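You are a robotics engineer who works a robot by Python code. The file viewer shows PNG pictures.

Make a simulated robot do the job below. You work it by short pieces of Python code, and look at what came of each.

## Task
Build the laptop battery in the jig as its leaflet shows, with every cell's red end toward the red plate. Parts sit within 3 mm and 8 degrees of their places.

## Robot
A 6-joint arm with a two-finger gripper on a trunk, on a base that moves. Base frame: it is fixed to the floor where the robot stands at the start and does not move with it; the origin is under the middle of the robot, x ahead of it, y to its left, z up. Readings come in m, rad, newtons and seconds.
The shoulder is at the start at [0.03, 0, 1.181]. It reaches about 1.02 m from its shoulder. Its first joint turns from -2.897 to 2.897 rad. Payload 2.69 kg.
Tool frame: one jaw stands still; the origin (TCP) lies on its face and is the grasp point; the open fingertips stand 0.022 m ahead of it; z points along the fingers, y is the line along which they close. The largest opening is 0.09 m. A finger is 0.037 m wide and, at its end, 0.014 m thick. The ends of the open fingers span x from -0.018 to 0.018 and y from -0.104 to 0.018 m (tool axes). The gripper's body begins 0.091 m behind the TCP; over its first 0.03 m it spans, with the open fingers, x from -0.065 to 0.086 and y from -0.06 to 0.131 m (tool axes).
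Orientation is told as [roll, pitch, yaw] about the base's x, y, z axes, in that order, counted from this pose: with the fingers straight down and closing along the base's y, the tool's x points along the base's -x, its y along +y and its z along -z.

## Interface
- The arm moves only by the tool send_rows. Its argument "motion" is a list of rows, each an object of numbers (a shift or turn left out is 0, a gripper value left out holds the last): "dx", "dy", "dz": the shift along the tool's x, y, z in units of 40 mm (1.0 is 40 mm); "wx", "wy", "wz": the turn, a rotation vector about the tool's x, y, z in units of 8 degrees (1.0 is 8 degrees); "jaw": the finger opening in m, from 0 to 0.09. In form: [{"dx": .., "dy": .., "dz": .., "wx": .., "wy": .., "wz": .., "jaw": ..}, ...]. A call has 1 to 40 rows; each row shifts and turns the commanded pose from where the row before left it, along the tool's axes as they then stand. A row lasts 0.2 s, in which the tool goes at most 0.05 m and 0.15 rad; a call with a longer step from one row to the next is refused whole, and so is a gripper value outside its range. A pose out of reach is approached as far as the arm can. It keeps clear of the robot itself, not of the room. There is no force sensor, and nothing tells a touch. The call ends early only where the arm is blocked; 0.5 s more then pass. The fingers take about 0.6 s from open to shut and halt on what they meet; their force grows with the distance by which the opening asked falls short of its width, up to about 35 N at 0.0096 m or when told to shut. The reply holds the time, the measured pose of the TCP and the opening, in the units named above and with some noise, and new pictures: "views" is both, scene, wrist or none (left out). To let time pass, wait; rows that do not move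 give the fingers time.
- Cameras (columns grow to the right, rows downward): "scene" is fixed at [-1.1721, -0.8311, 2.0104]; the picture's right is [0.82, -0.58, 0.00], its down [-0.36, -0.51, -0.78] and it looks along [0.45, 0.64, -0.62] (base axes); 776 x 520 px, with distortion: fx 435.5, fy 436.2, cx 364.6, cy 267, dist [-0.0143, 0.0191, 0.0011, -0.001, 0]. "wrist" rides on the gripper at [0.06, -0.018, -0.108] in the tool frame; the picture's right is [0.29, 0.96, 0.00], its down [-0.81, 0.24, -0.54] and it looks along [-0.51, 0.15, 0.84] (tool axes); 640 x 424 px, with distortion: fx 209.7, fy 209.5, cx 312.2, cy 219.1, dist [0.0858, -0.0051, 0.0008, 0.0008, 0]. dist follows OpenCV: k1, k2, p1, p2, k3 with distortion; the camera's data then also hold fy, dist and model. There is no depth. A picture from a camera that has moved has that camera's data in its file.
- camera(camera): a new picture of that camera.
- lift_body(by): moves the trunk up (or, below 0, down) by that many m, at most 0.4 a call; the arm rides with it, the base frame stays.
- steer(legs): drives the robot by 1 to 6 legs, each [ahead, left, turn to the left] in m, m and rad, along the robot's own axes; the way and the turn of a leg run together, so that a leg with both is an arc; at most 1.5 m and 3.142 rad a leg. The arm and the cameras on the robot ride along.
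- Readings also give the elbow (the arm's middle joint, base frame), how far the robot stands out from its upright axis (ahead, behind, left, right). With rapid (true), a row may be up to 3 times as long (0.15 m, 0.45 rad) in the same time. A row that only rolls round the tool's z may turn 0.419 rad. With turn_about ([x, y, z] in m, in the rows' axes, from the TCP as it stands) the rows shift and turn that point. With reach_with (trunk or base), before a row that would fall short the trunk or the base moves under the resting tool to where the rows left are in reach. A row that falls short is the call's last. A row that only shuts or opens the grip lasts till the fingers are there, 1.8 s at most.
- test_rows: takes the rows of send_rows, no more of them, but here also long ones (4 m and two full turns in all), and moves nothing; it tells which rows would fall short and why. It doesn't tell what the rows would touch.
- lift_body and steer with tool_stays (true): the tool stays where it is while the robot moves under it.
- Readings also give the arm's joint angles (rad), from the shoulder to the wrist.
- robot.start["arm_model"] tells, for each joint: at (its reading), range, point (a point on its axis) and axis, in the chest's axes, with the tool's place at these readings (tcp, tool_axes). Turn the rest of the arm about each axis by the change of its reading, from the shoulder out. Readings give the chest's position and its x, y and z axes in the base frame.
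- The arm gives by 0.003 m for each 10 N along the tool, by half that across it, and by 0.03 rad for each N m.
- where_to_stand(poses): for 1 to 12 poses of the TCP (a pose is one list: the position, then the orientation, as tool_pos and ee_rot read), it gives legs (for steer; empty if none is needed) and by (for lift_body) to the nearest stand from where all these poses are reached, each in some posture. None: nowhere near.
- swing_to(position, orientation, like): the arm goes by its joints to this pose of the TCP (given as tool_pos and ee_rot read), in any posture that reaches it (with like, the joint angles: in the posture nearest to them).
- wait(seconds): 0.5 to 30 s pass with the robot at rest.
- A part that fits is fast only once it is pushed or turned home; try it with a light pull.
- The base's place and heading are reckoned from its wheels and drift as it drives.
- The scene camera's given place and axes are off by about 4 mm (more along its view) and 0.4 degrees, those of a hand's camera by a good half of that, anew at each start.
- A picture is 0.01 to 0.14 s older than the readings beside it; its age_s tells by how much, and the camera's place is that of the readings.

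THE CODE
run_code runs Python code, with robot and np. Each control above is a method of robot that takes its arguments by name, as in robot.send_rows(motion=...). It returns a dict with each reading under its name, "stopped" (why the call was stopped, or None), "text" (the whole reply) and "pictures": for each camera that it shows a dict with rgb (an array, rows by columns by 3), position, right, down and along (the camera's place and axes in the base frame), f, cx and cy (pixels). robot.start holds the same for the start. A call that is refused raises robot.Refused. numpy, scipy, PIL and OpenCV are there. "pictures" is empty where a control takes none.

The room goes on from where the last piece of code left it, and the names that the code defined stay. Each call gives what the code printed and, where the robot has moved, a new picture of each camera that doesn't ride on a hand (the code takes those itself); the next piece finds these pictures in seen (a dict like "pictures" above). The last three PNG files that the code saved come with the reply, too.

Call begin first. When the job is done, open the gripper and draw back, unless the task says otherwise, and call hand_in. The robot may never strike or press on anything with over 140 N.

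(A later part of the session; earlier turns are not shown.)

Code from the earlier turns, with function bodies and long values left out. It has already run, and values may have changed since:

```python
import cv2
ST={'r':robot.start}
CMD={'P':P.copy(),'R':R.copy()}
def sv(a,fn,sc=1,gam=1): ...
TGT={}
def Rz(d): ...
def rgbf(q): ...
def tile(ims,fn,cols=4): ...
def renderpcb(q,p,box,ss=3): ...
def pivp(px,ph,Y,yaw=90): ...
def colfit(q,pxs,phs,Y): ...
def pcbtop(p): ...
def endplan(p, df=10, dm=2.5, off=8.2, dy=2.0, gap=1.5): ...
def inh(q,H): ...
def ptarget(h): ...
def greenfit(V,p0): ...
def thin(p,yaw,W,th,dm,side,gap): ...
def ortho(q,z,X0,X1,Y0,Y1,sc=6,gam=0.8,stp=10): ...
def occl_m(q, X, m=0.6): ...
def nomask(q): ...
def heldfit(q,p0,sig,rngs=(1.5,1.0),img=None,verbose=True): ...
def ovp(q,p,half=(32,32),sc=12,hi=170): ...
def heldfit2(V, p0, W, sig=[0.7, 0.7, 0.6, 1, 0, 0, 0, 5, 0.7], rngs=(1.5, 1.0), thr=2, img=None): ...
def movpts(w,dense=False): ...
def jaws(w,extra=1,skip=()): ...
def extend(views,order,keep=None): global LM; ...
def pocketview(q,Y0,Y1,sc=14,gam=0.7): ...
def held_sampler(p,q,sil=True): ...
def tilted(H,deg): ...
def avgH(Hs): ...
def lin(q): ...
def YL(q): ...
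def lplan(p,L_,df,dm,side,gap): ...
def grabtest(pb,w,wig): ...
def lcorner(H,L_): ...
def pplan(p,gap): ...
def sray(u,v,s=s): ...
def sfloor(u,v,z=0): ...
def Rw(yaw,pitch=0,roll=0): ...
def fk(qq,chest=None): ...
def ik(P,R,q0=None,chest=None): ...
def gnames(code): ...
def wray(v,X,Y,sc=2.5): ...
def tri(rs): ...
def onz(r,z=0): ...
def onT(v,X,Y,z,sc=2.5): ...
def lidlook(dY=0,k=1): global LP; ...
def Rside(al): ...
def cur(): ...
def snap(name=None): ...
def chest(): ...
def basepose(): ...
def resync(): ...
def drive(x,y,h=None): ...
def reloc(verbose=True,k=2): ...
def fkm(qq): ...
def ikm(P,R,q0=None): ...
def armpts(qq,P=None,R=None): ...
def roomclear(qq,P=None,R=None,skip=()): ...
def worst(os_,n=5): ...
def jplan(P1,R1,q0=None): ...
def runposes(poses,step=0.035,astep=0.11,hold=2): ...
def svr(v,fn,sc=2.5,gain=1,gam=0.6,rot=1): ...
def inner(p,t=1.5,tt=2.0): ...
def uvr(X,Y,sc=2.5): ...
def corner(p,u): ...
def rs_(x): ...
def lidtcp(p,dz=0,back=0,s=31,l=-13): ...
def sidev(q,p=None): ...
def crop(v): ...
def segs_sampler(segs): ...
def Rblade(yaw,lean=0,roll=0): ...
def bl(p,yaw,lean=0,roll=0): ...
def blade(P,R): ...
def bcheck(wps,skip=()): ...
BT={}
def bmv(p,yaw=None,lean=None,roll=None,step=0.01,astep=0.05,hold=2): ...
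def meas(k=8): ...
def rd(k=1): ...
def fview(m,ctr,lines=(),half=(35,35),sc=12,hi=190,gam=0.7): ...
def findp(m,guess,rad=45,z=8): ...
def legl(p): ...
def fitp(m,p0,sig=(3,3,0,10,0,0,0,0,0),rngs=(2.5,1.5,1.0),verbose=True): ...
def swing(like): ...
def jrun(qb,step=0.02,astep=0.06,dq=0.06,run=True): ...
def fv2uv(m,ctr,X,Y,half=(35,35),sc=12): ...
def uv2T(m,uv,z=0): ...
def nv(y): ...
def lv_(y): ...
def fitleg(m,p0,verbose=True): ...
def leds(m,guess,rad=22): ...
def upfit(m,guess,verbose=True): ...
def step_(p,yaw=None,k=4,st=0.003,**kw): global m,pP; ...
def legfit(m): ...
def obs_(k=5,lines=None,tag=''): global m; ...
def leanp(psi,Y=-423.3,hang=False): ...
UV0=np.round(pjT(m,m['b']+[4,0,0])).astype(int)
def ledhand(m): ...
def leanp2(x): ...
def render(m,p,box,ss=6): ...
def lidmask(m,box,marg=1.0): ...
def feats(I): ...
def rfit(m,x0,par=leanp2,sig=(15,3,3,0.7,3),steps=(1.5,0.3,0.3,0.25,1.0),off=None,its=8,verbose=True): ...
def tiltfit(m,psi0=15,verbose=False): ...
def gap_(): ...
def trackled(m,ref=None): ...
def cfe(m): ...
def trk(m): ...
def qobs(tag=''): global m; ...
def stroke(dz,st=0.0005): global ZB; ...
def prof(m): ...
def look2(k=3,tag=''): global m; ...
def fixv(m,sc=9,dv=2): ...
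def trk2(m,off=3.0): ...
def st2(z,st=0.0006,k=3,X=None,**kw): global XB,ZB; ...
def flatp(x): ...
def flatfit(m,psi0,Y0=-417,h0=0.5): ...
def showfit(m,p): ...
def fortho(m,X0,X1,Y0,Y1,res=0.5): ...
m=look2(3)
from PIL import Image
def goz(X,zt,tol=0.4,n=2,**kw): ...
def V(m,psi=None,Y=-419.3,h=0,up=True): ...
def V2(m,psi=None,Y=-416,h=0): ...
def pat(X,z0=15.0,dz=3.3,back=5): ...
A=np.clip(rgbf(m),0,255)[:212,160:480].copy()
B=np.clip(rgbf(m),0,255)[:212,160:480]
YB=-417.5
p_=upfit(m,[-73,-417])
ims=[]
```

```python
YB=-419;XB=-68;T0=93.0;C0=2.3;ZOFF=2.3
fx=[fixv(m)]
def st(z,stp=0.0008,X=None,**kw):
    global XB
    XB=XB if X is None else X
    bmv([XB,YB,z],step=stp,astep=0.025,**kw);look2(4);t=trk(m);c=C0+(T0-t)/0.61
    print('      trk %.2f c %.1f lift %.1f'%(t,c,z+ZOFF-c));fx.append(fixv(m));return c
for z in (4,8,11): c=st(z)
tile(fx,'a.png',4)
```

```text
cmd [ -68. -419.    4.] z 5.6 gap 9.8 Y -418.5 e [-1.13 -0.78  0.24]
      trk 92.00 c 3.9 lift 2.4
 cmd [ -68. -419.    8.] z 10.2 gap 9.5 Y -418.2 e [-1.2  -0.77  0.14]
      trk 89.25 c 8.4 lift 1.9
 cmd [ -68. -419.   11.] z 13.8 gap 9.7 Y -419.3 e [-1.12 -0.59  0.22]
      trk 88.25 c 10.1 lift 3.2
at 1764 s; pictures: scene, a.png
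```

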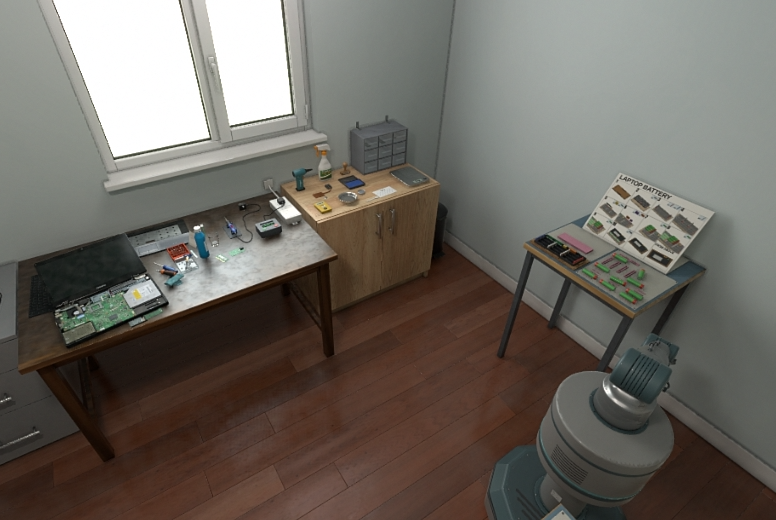

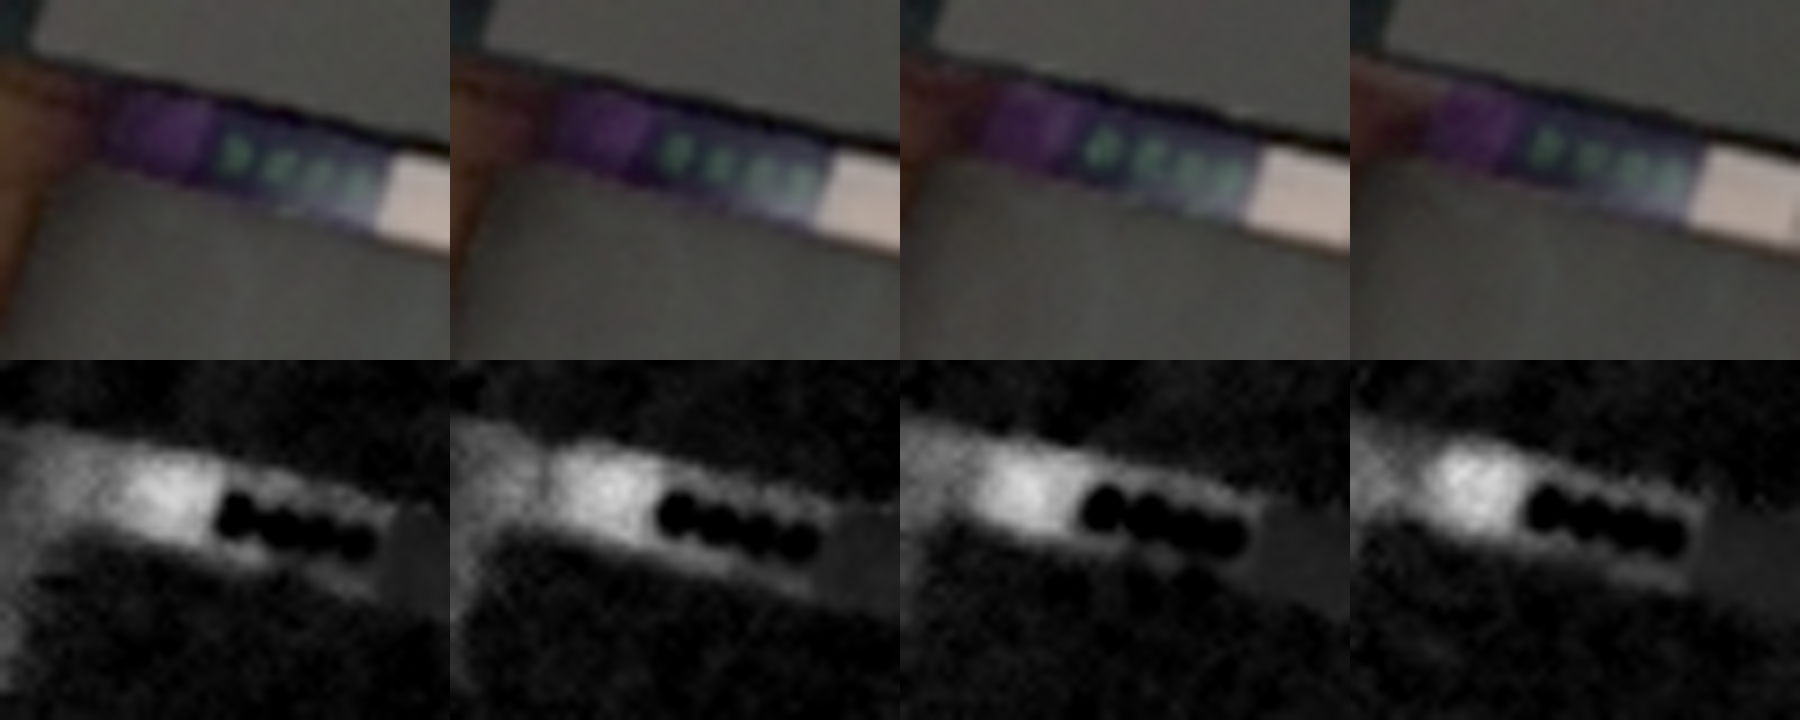

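```python
fx=[fixv(m)]
c=st(11,lean=6)
for z in (6,2): c=st(z)
tile(fx,'a.png',4)
```

```text
cmd [ -68. -419.   11.] z 13.5 gap 9.7 Y -419.1 e [-1.21  5.37  0.39]
      trk 87.00 c 12.1 lift 1.2
 cmd [ -68. -419.    6.] z 8.9 gap 9.3 Y -418.1 e [-0.98  5.52  0.23]
      trk 88.25 c 10.1 lift -1.8
 cmd [ -68. -419.    2.] z 4.9 gap 9.5 Y -418.2 e [-1.05  5.42  0.31]
      trk 90.00 c 7.2 lift -2.9
at 1774 s; pictures: scene, a.png
```

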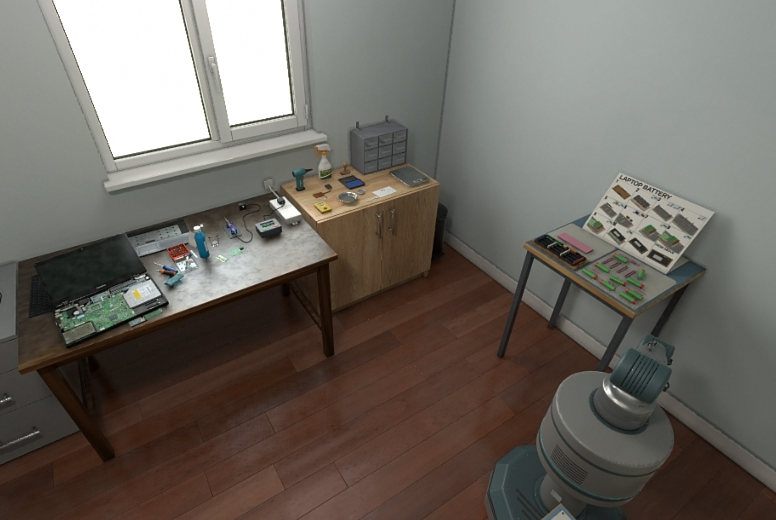

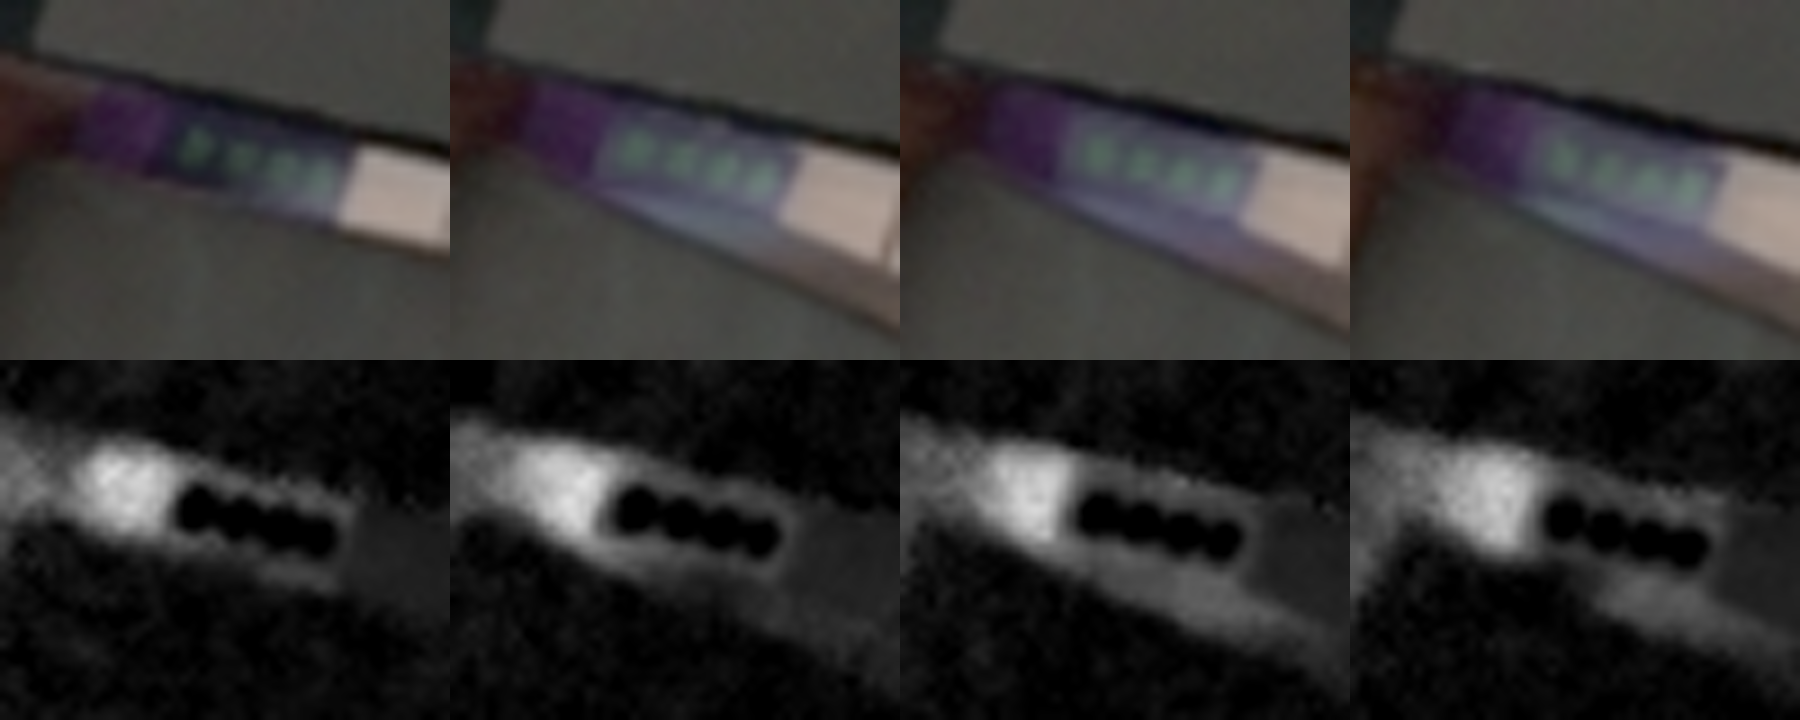

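```python
fx=[]
c=st(0,lean=0.7)
c=st(11,0.002)
for i in range(2):
    robot.wait(seconds=3);look2(4);print(trk(m),trk2(m));fx.append(fixv(m))
tile(fx,'a.png',4)
```

```text
cmd [ -68. -419.    0.] z 2.4 gap 9.8 Y -418.1 e [-0.89 -0.01  0.32]
      trk 91.75 c 4.3 lift -2.0
 cmd [ -68. -419.   11.] z 14.9 gap 9.8 Y -419.0 e [-0.93  0.04  0.4 ]
      trk 86.75 c 12.5 lift 0.8
 cmd [ -68. -419.   11.] z 15.0 gap 9.8 Y -418.9 e [-0.93  0.05  0.38]
86.5 (np.float64(77.375), np.float64(95.875))
 cmd [ -68. -419.   11.] z 14.9 gap 9.8 Y -418.8 e [-0.93  0.06  0.36]
85.75 (np.float64(76.75), np.float64(96.0))
at 1786 s; pictures: scene, a.png
```

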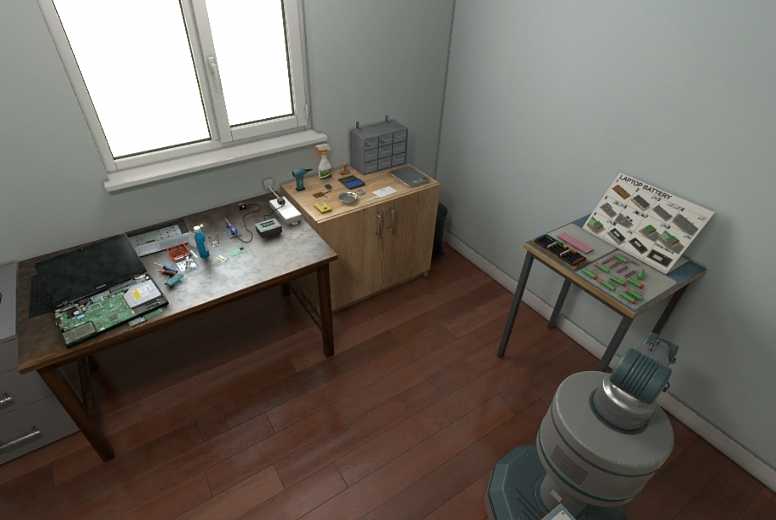

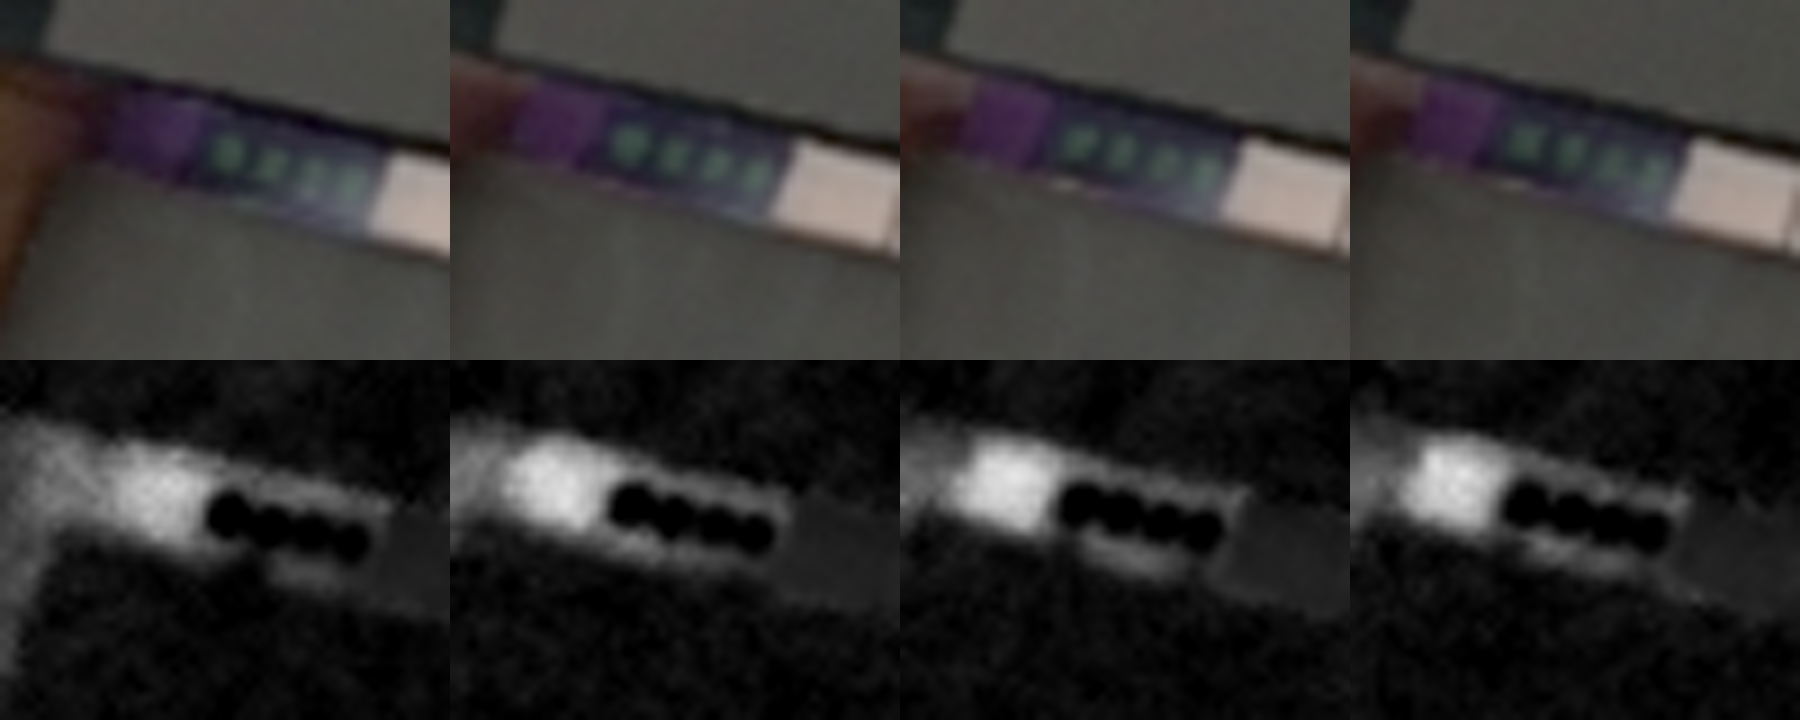

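```python
c=st(2,0.002)
bmv([-80,YB,2],step=0.003);look2(3)
p_=upfit(m,[-65,-417]);print(p_-np.r_[m['d'],np.zeros(6)])
resync()
YB=-428.5
bmv([-80,YB,1.5],yaw=-1.6,lean=0.6,roll=0.3,step=0.003);look2(3)
p_=upfit(m,[-65,-417]);print(p_-np.r_[m['d'],np.zeros(6)])
Image.fromarray(V(m)).save('a.png')
```

```text
cmd [ -68. -419.    2.] z 6.1 gap 10.4 Y -420.9 e [-0.92 -0.07  0.36]
      trk 90.50 c 6.4 lift -2.1
 cmd [ -80. -419.    2.] z 4.3 gap 17.7 Y -418.5 e [-1.12  0.82  0.36]
leds 4 [ -65.18 -418.34   16.  ] 86.6 [-7.3 -2.6  2.7  7.2]
[ -64.8858 -417.4307   16.       86.5779   24.       10.       16.        0.        0.    ]
 cmd [ -80.  -428.5    1.5] z 1.0 gap 22.7 Y -428.7 e [-1.69  0.36  0.15]
leds 4 [ -64.4  -418.93   16.  ] 89.1 [-6.8 -3.   2.6  7.2]
[ -64.9945 -417.4872   16.       89.0903   24.       10.       16.        0.        0.    ]
at 1790 s; pictures: scene, a.png
```

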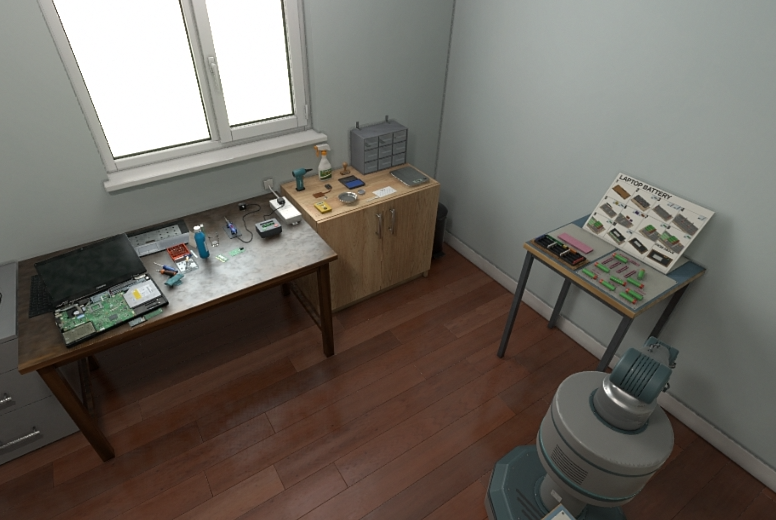

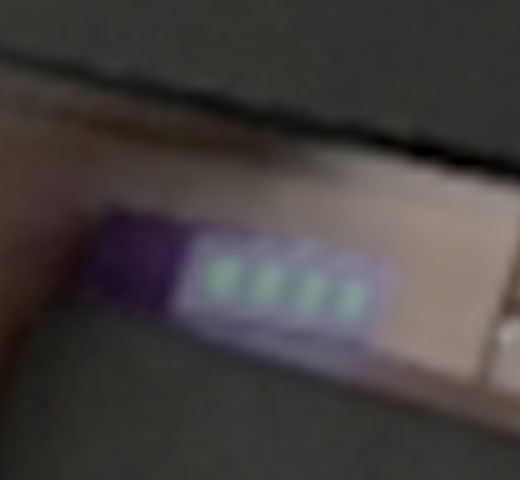

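```python
XB=-60.5;ZOFF=0;C0=1.3
bmv([-68,YB,1.3],step=0.002);look2(2)
bmv([XB,YB,1.3],lean=1.3,step=0.0012);look2(4)
T0=trk(m);print(T0);fx=[fixv(m)]
for z in (6,11,15): c=st(z,0.0007)
tile(fx,'a.png',4)
```

```text
cmd [ -68.  -428.5    1.3] z 0.9 gap 11.1 Y -427.9 e [-1.63  0.24  0.14]
 cmd [ -60.5 -428.5    1.3] z 1.3 gap 9.7 Y -428.3 e [-1.08 -0.12  0.03]
101.0
 cmd [ -60.5 -428.5    6. ] z 5.2 gap 9.7 Y -428.8 e [-1.22 -0.14  0.35]
      trk 100.25 c 2.5 lift 3.5
 cmd [ -60.5 -428.5   11. ] z 9.9 gap 9.7 Y -429.2 e [-1.47 -0.06  0.43]
      trk 98.00 c 6.2 lift 4.8
 cmd [ -60.5 -428.5   15. ] z 13.9 gap 9.8 Y -428.7 e [-1.36  0.02  0.34]
      trk 96.50 c 8.7 lift 6.3
at 1800 s; pictures: scene, a.png
```

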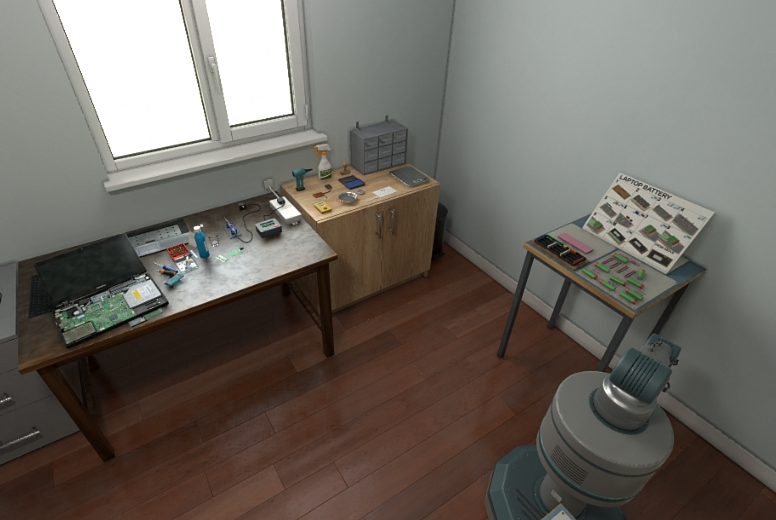

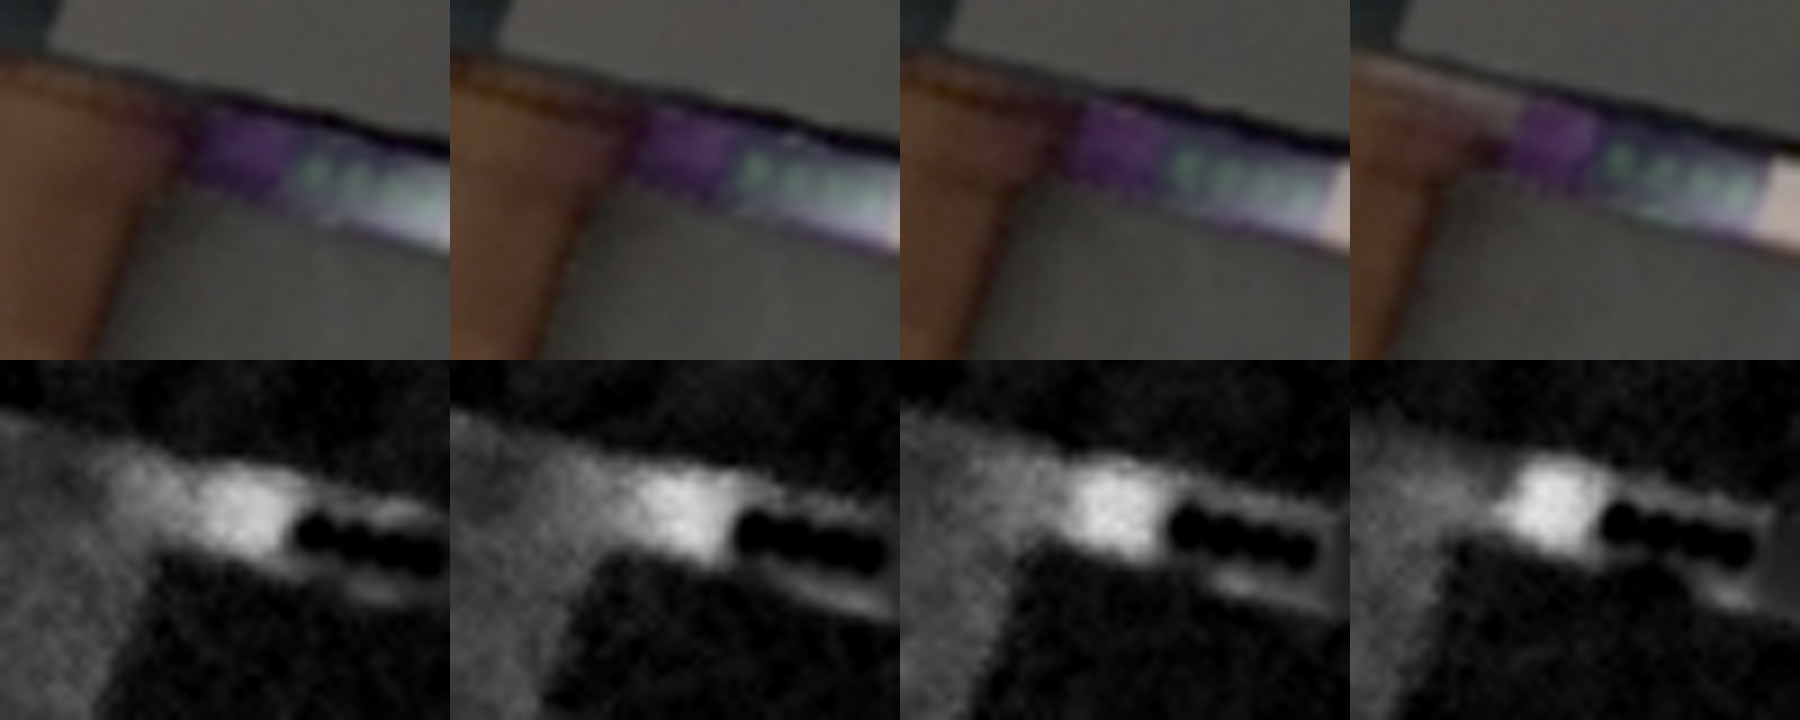

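```python
def fixv2(m):
    global UV0
    u=UV0.copy();UV0=u+np.array([-2,8]);a=fixv(m);UV0=u;return a
def st(z,stp=0.0008,X=None,**kw):
    global XB
    XB=XB if X is None else X
    bmv([XB,YB,z],step=stp,astep=kw.pop('astep',0.04),**kw);look2(3);t=trk(m);c=C0+(T0-t)/0.64
    print('      trk %.2f c %.1f lift %.1f'%(t,c,z+ZOFF-c));fx.append(fixv2(m));return c
fx=[];ZOFF=-0.7
c=st(21,0.001)
tile(fx,'a.png',1)
```

```text
cmd [ -60.5 -428.5   21. ] z 20.1 gap 10.1 Y -429.3 e [-1.34 -0.21  0.29]
      trk 94.75 c 11.1 lift 9.2
at 1801 s; pictures: scene, a.png
```

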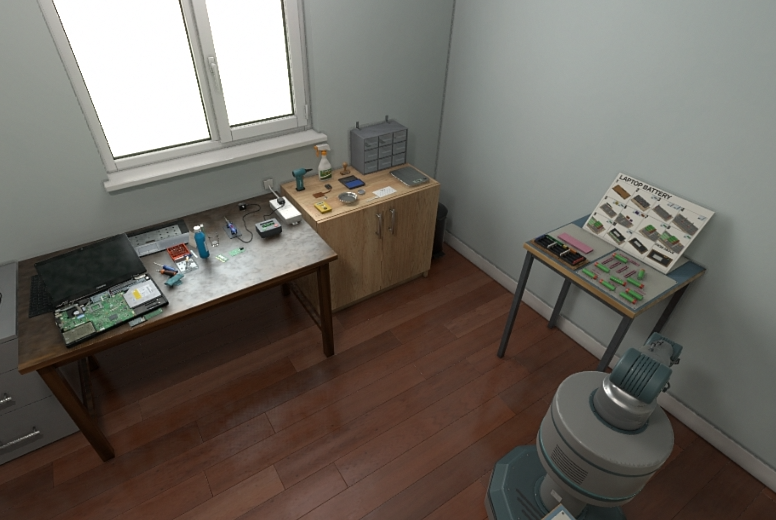

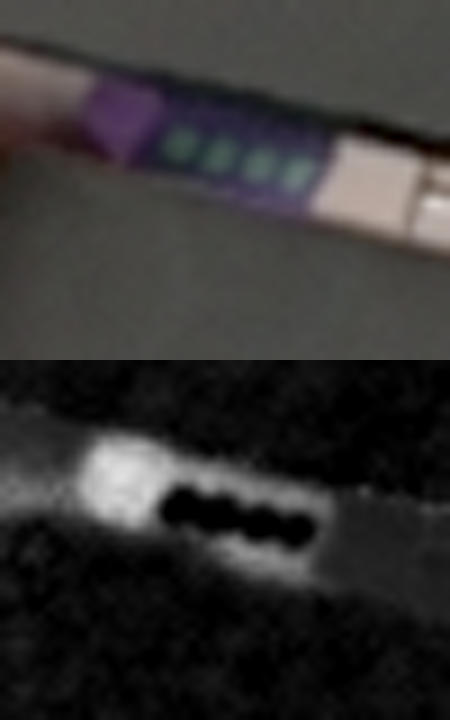

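```python
fx=[]
c=st(17,0.0015,hold=0)
c=st(14,0.0015,X=XB-1.4,lean=7.5,yaw=-5.5,astep=0.05,hold=0)
c=st(8,0.0015,hold=0)
tile(fx,'a.png',3)
```

```text
cmd [ -60.5 -428.5   17. ] z 16.4 gap 9.6 Y -429.0 e [-1.34 -0.1   0.27]
      trk 95.75 c 9.5 lift 6.8
 cmd [ -61.9 -428.5   14. ] z 13.9 gap 10.5 Y -428.5 e [-5.45  6.1   0.42]
      trk 95.25 c 10.3 lift 3.0
 cmd [ -61.9 -428.5    8. ] z 6.1 gap 10.4 Y -427.6 e [-5.37  6.15  0.22]
      trk 97.75 c 6.4 lift 0.9
at 1807 s; pictures: scene, a.png
```

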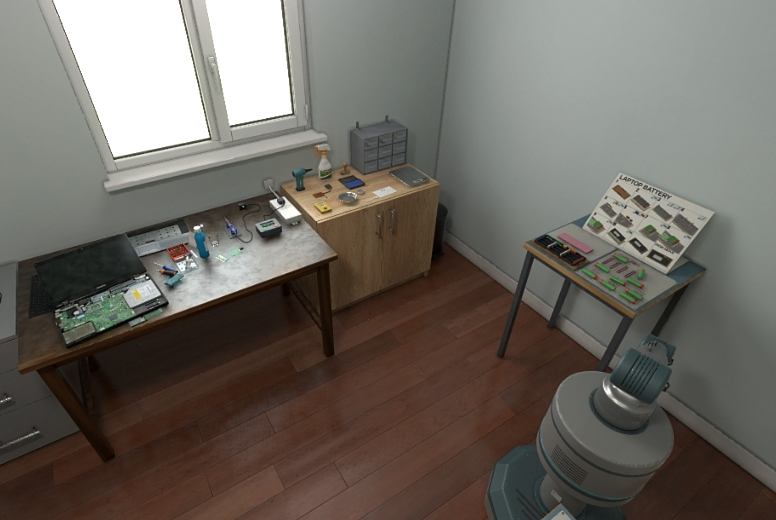

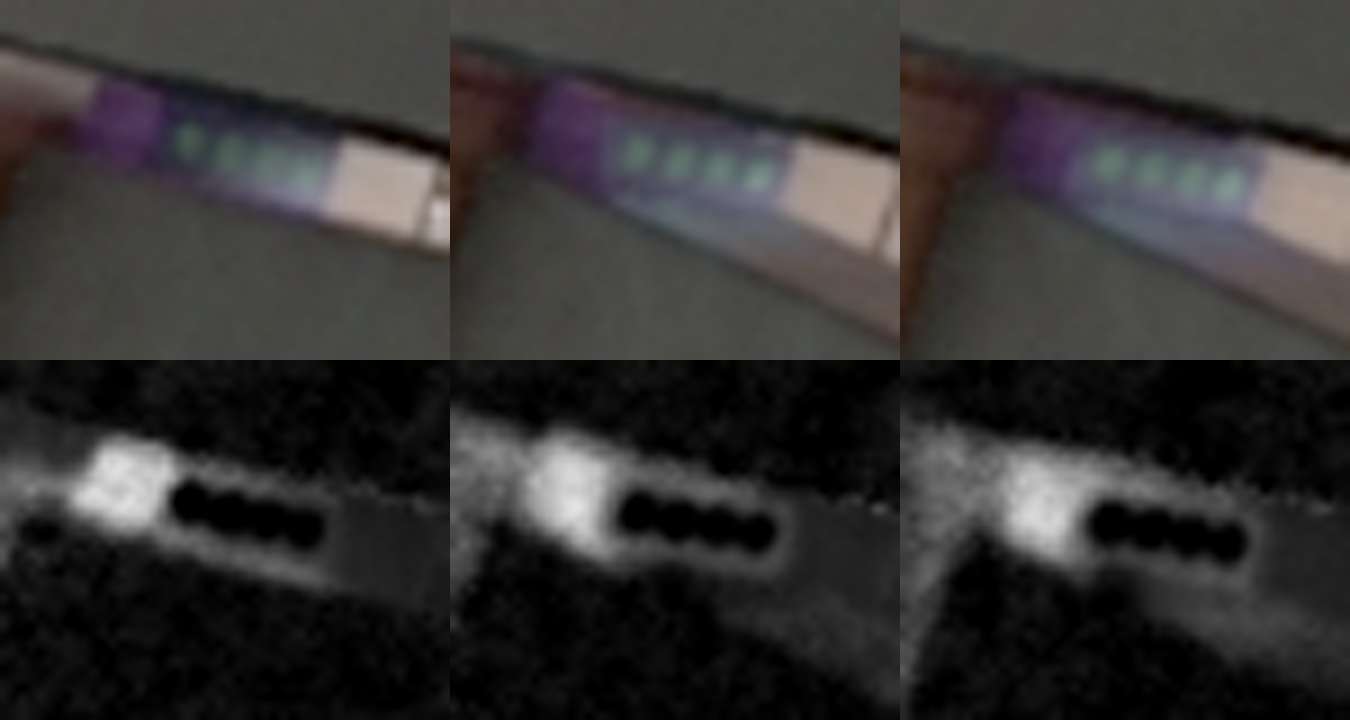

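```python
fx=[]
c=st(1.5,0.0015,lean=5)
robot.wait(seconds=3);look2(4);print(trk(m));fx.append(fixv2(m))
bmv([-76,YB,2.5],step=0.003);look2(4);fx.append(fixv2(m))
tile(fx,'a.png',3)
```

```text
cmd [ -61.9 -428.5    1.5] z 1.8 gap 10.1 Y -427.6 e [-5.26  3.65  0.13]
      trk 100.25 c 2.5 lift -1.7
 cmd [ -61.9 -428.5    1.5] z 1.9 gap 10.0 Y -427.8 e [-5.23  3.61  0.11]
100.5
 cmd [ -76.  -428.5    2.5] z 2.2 gap 14.5 Y -428.5 e [-5.81  5.19  0.21]
at 1814 s; pictures: scene, a.png
```

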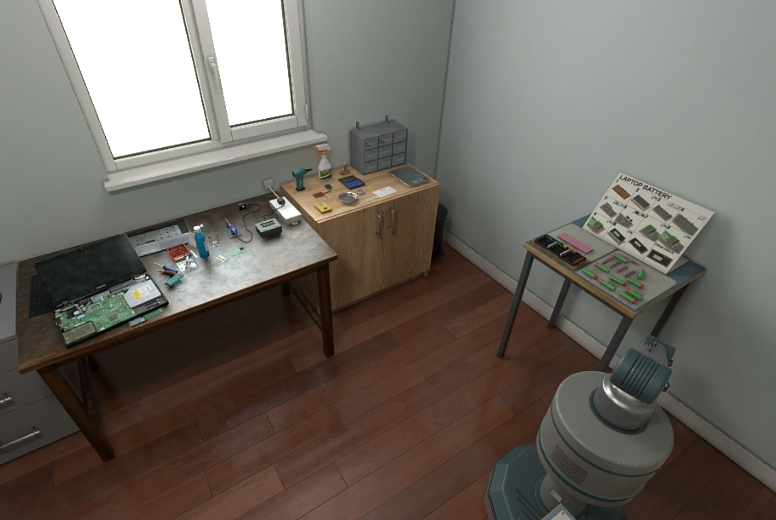

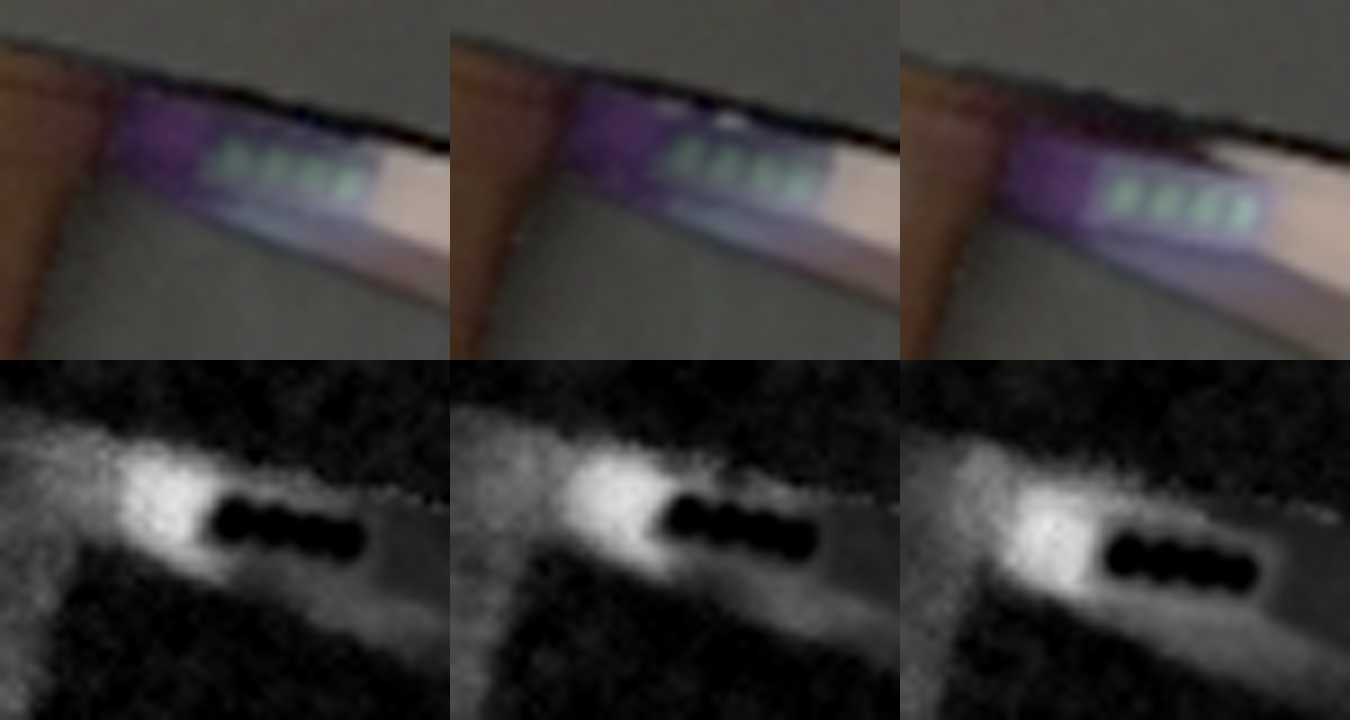

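```python
bmv([-85,-422,12],yaw=-1.4,lean=0,roll=0.3,step=0.004);resync();YB=-417.5
bmv([-85,YB,15],step=0.004);look2(2)
ims=[]
def zavg(n=4):
    Z=[]
    for i in range(n):
        robot.wait(seconds=0.5);Z.append(rd(1)['bb'][2])
    return np.mean(Z),np.std(Z)
pat(-74,z0=14.3,dz=3.2)
print(zavg())
for dy in (3,0,3,0):
    bmv([-74,YB+dy,17.5],step=0.0008);look2(3)
print(zavg())
```

```text
cmd [ -85.  -417.5   15. ] z 16.4 gap 27.3 Y -416.1 e [-1.53 -0.16  0.12]
  pinch cmd [ -74.  -417.5   14.3] z 15.0 gap 17.9 Y -416.2 e [-1.49 -0.13  0.18]
  top   cmd [ -74.  -417.5   17.5] z 17.8 gap 17.0 Y -416.4 e [-1.55 -0.15  0.2 ]
(np.float64(17.731789243724556), np.float64(0.0008558549169421781))
 cmd [ -74.  -414.5   17.5] z 19.3 gap 16.8 Y -412.9 e [-1.55 -0.15  0.16]
 cmd [ -74.  -417.5   17.5] z 18.7 gap 16.4 Y -416.5 e [-1.58 -0.16  0.17]
 cmd [ -74.  -414.5   17.5] z 17.4 gap 15.9 Y -411.8 e [-1.54 -0.14  0.16]
 cmd [ -74.  -417.5   17.5] z 18.3 gap 17.1 Y -416.5 e [-1.52 -0.1   0.1 ]
(np.float64(18.322576120538926), np.float64(0.0))
at 1829 s; pictures: scene
```

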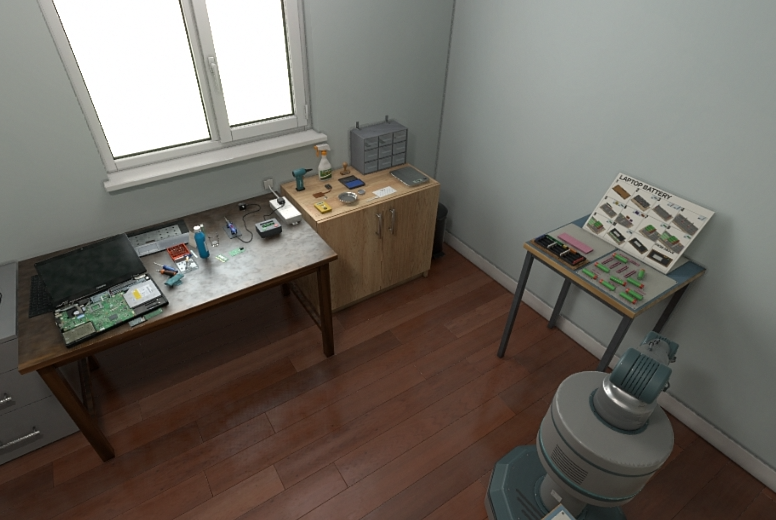

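```python
for i in range(4):
    r=robot.send_rows(motion=[{'dx':0}]*2);ST['r']=r
    b,e=blade(*cur());print(b.round(2),e.round(2),np.round(r['joint angles'],4),r.get('chest position',''))
print([k for k in r.keys()])
```

```text
[ -76.58 -416.77   18.53] [-1.48 -0.14  0.14] [-0.168  1.93   0.     1.164 -1.41  -0.51   0.084] [-0.0872, -0.627, 0.964]
[ -76.58 -416.77   18.53] [-1.48 -0.14  0.14] [-0.168  1.93   0.     1.164 -1.41  -0.51   0.084] [-0.0872, -0.627, 0.964]
[ -76.58 -416.77   18.53] [-1.48 -0.14  0.14] [-0.168  1.93   0.     1.164 -1.41  -0.51   0.084] [-0.0872, -0.627, 0.964]
[ -76.58 -416.77   18.53] [-1.48 -0.14  0.14] [-0.168  1.93   0.     1.164 -1.41  -0.51   0.084] [-0.0872, -0.627, 0.964]
['stopped', 'text', 'time', 'tool_pos', 'ee_rot', 'width', 'joint angles', 'elbow', "joints allow a turn about the tool's z of", 'trunk travel left (down, up)', 'robot x, y, heading', 'stands out', 'chest position', 'chest axes', 'pictures']
at 1831 s; pictures: scene
```

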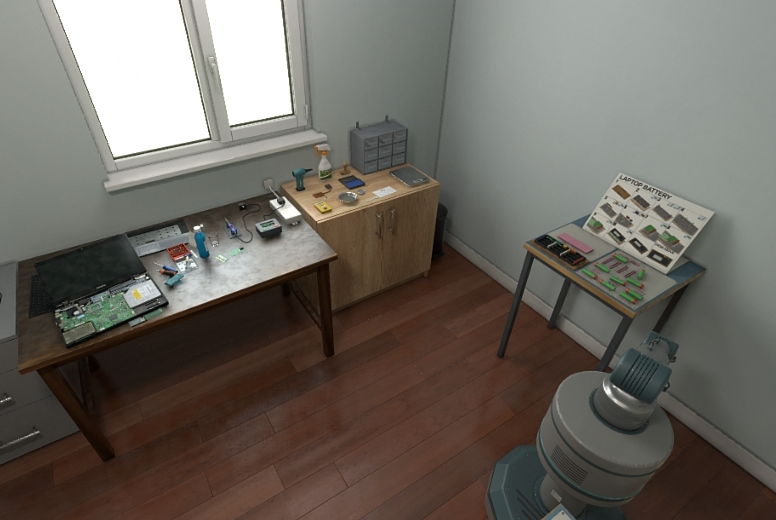

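```python
print(r['trunk travel left (down, up)'])
def tl(mm):
    r=robot.lift_body(by=mm/1000);ST['r']=r
    CMD['P']=CMD['P']+[0,0,mm/1000];TGT['a']=TGT['a']+[0,0,mm];BT['p']=BT['p']+[0,0,mm];return r
for d in (0.5,0.5,1,2,-1,-3):
    t0=ST['r']['time']
    try:
        r=tl(d);look2(2,'%+.1f'%d);print('    ',r['chest position'],np.round(r['joint angles'],4),round(r['time']-t0,2),r['stopped'])
    except Exception as e: print(d,e)
```

```text
[-0.034, 0.506]
+0.5 cmd [ -74.  -417.5   18. ] z 18.3 gap 17.2 Y -416.6 e [-1.5  -0.13  0.1 ]
     [-0.0872, -0.627, 0.964] [-0.168  1.93   0.     1.164 -1.41  -0.51   0.084] 0.5 None
+0.5 cmd [ -74.  -417.5   18.5] z 19.1 gap 17.5 Y -416.2 e [-1.53 -0.11  0.02]
     [-0.0872, -0.627, 0.964] [-0.168  1.927  0.     1.169 -1.405 -0.51   0.079] 0.8 None
+1.0 cmd [ -74.  -417.5   19.5] z 19.5 gap 17.0 Y -416.2 e [-1.47 -0.14  0.05]
     [-0.0872, -0.627, 0.964] [-0.168  1.925  0.     1.171 -1.407 -0.51   0.08 ] 0.5 None
+2.0 cmd [ -74.  -417.5   21.5] z 22.6 gap 17.7 Y -416.3 e [-1.58 -0.14  0.11]
     [-0.0874, -0.6266, 0.9662] [-0.169  1.923  0.     1.175 -1.401 -0.51   0.075] 0.8 None
-1.0 cmd [ -74.  -417.5   20.5] z 21.6 gap 17.1 Y -415.9 e [-1.46 -0.11  0.11]
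     [-0.0874, -0.6266, 0.9662] [-0.169  1.925  0.     1.171 -1.407 -0.51   0.08 ] 0.5 None
-3.0 cmd [ -74.  -417.5   17.5] z 17.1 gap 18.1 Y -415.5 e [-1.53 -0.14  0.18]
     [-0.0874, -0.6265, 0.9661] [-0.169  1.937  0.     1.155 -1.415 -0.51   0.091] 0.5 None
at 1835 s; pictures: scene
```

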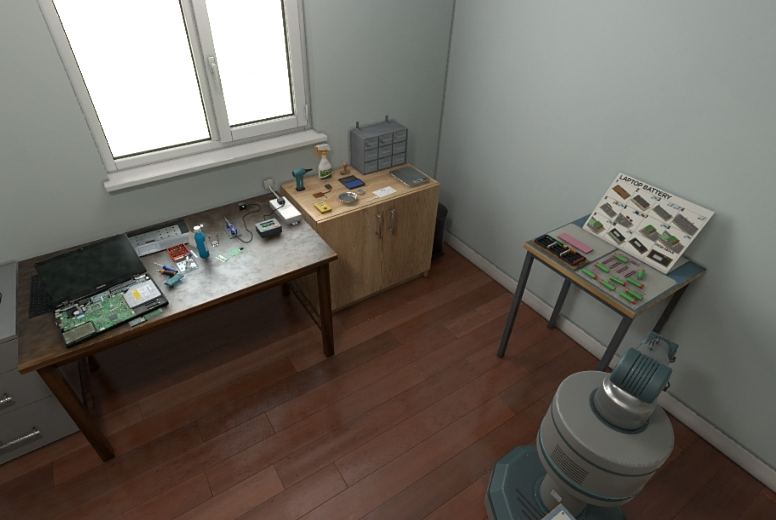

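```python
def tryB(X=-65.5,z0=13.8,z1=16.8,n=6):
    global ims
    pat(X,z0=z0,dz=z1-z0,back=14);z=z1
    for i in range(n):
        if gap_()<9.1: break
        bmv([X,YB+(2.5 if i%2==0 else 0),z],step=0.0007);look2(3,'  dith ');ims.append(V2(m))
        if m['bb'][2]<17.6: z+=0.4
    bmv([X-0.5,BT['p'][1],22],step=0.0015,hold=0);bmv([-92,YB,22],step=0.006);look2(4);ims.append(V2(m))
YB=-419;ims=[]
tryB()
tile([cv2.resize(a,None,fx=0.7,fy=0.7,interpolation=cv2.INTER_AREA) for a in ims],'a.png',3)
```

```text
pinch cmd [ -65.5 -419.    13.8] z 13.6 gap 10.1 Y -418.0 e [-1.48 -0.53  0.12]
  top   cmd [ -65.5 -419.    16.8] z 17.4 gap 10.0 Y -418.5 e [-1.52 -0.53  0.13]
  dith  cmd [ -65.5 -416.5   16.8] z 15.8 gap 9.6 Y -415.0 e [-1.37 -0.34  0.12]
  dith  cmd [ -65.5 -419.    17.2] z 17.9 gap 5.8 Y -416.4 e [-1.52  0.25  0.09]
 cmd [ -92. -419.   22.] z 21.7 gap 34.7 Y -417.6 e [-1.33  0.04  0.31]
at 1845 s; pictures: scene, a.png
```

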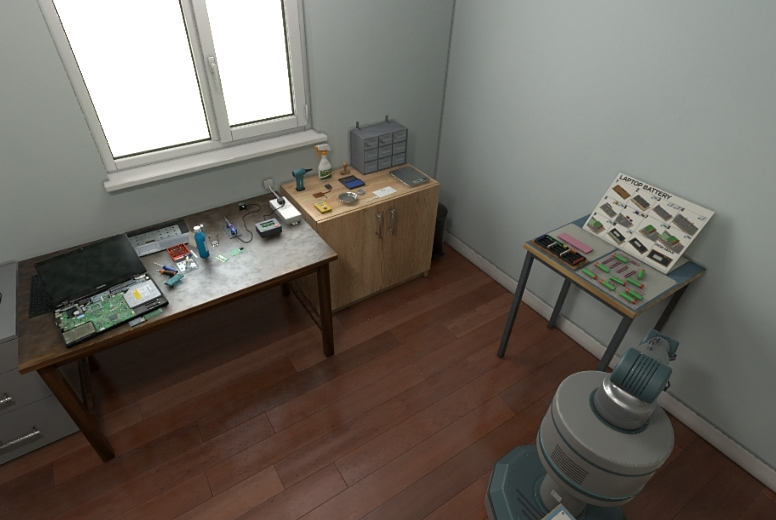

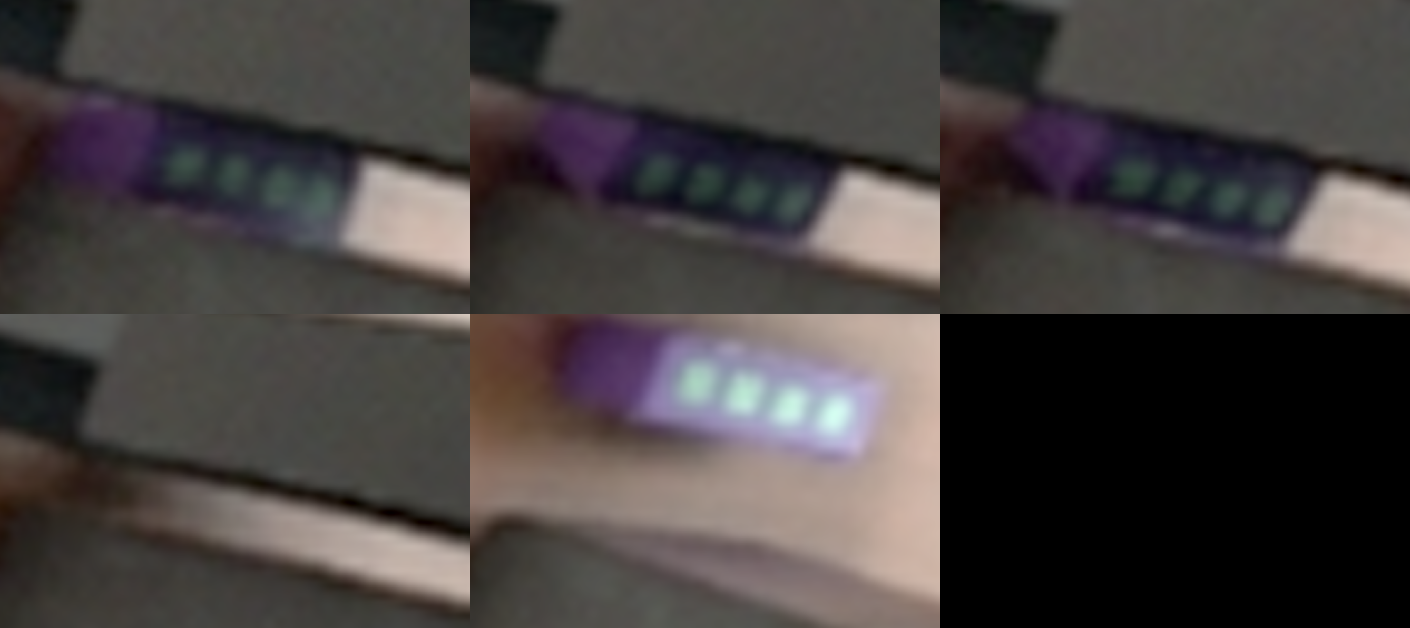

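```python
def tryB(X=-66.3,z0=13.8,z1=16.6,n=8,inc=0.1,back=24):
    global ims
    pat(X,z0=z0,dz=z1-z0,back=back);z=z1
    for i in range(n):
        if gap_()<9.1: break
        bmv([X,YB+(2.0 if i%2==0 else 0),z],step=0.0007);look2(3,'  dith ');ims.append(V2(m))
        if m['bb'][2]<17.6: z+=inc
    else:
        return False
    bmv([X-0.5,BT['p'][1],22],step=0.0015,hold=0);bmv([-92,YB,22],step=0.006);look2(4);ims.append(V2(m));return True
ims=[]
print(tryB())
tile([cv2.resize(a,None,fx=0.6,fy=0.6,interpolation=cv2.INTER_AREA) for a in ims],'a.png',4)
```

```text
pinch cmd [ -66.3 -419.    13.8] z 13.7 gap 10.2 Y -419.8 e [-1.28 -0.29  0.3 ]
  top   cmd [ -66.3 -419.    16.6] z 18.1 gap 10.3 Y -420.2 e [-1.17 -0.28  0.4 ]
  dith  cmd [ -66.3 -417.    16.6] z 18.0 gap 10.2 Y -418.3 e [-1.26 -0.14  0.41]
  dith  cmd [ -66.3 -419.    16.6] z 17.3 gap 8.2 Y -420.1 e [-1.29  0.05  0.34]
 cmd [ -92. -419.   22.] z 22.2 gap 34.6 Y -419.0 e [-1.34  0.04  0.36]
True
at 1857 s; pictures: scene, a.png
```

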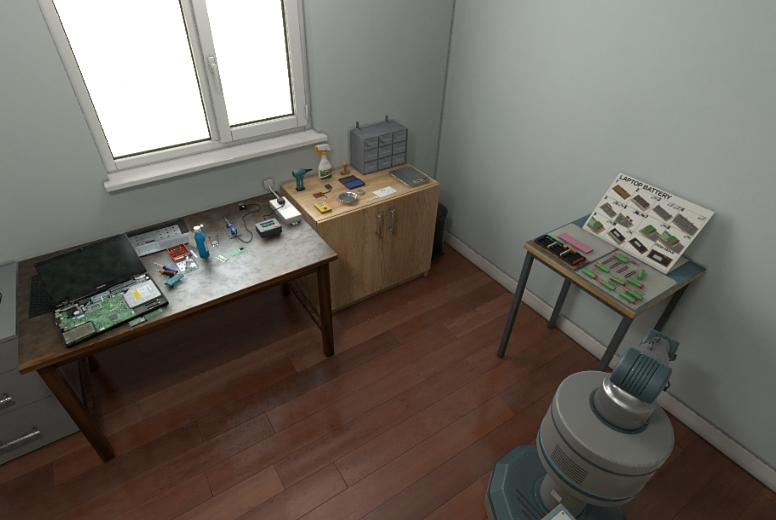

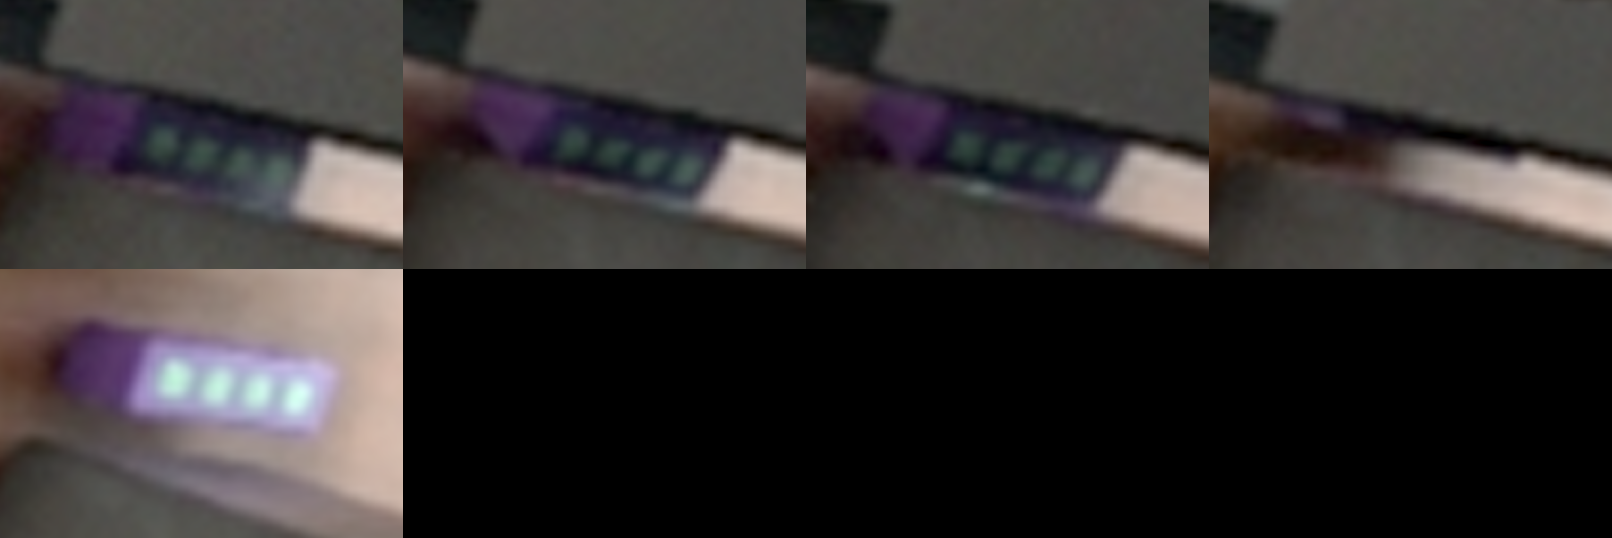

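```python
ims=[]
print(tryB(X=-66.0,z0=12.7,z1=15.4,n=6,inc=0.2,back=20))
tile([cv2.resize(a,None,fx=0.6,fy=0.6,interpolation=cv2.INTER_AREA) for a in ims],'a.png',4)
```

```text
pinch cmd [ -66.  -419.    12.7] z 13.1 gap 10.4 Y -420.3 e [-1.33 -0.36  0.38]
  top   cmd [ -66.  -419.    15.4] z 16.6 gap 10.1 Y -418.7 e [-1.24 -0.29  0.46]
  dith  cmd [ -66.  -417.    15.4] z 16.4 gap 10.2 Y -418.7 e [-1.26 -0.29  0.39]
  dith  cmd [ -66.  -419.    15.6] z 16.4 gap 7.8 Y -420.7 e [-1.28  0.02  0.32]
 cmd [ -92. -419.   22.] z 23.9 gap 34.3 Y -421.1 e [-1.27  0.04  0.33]
True
at 1868 s; pictures: scene, a.png
```

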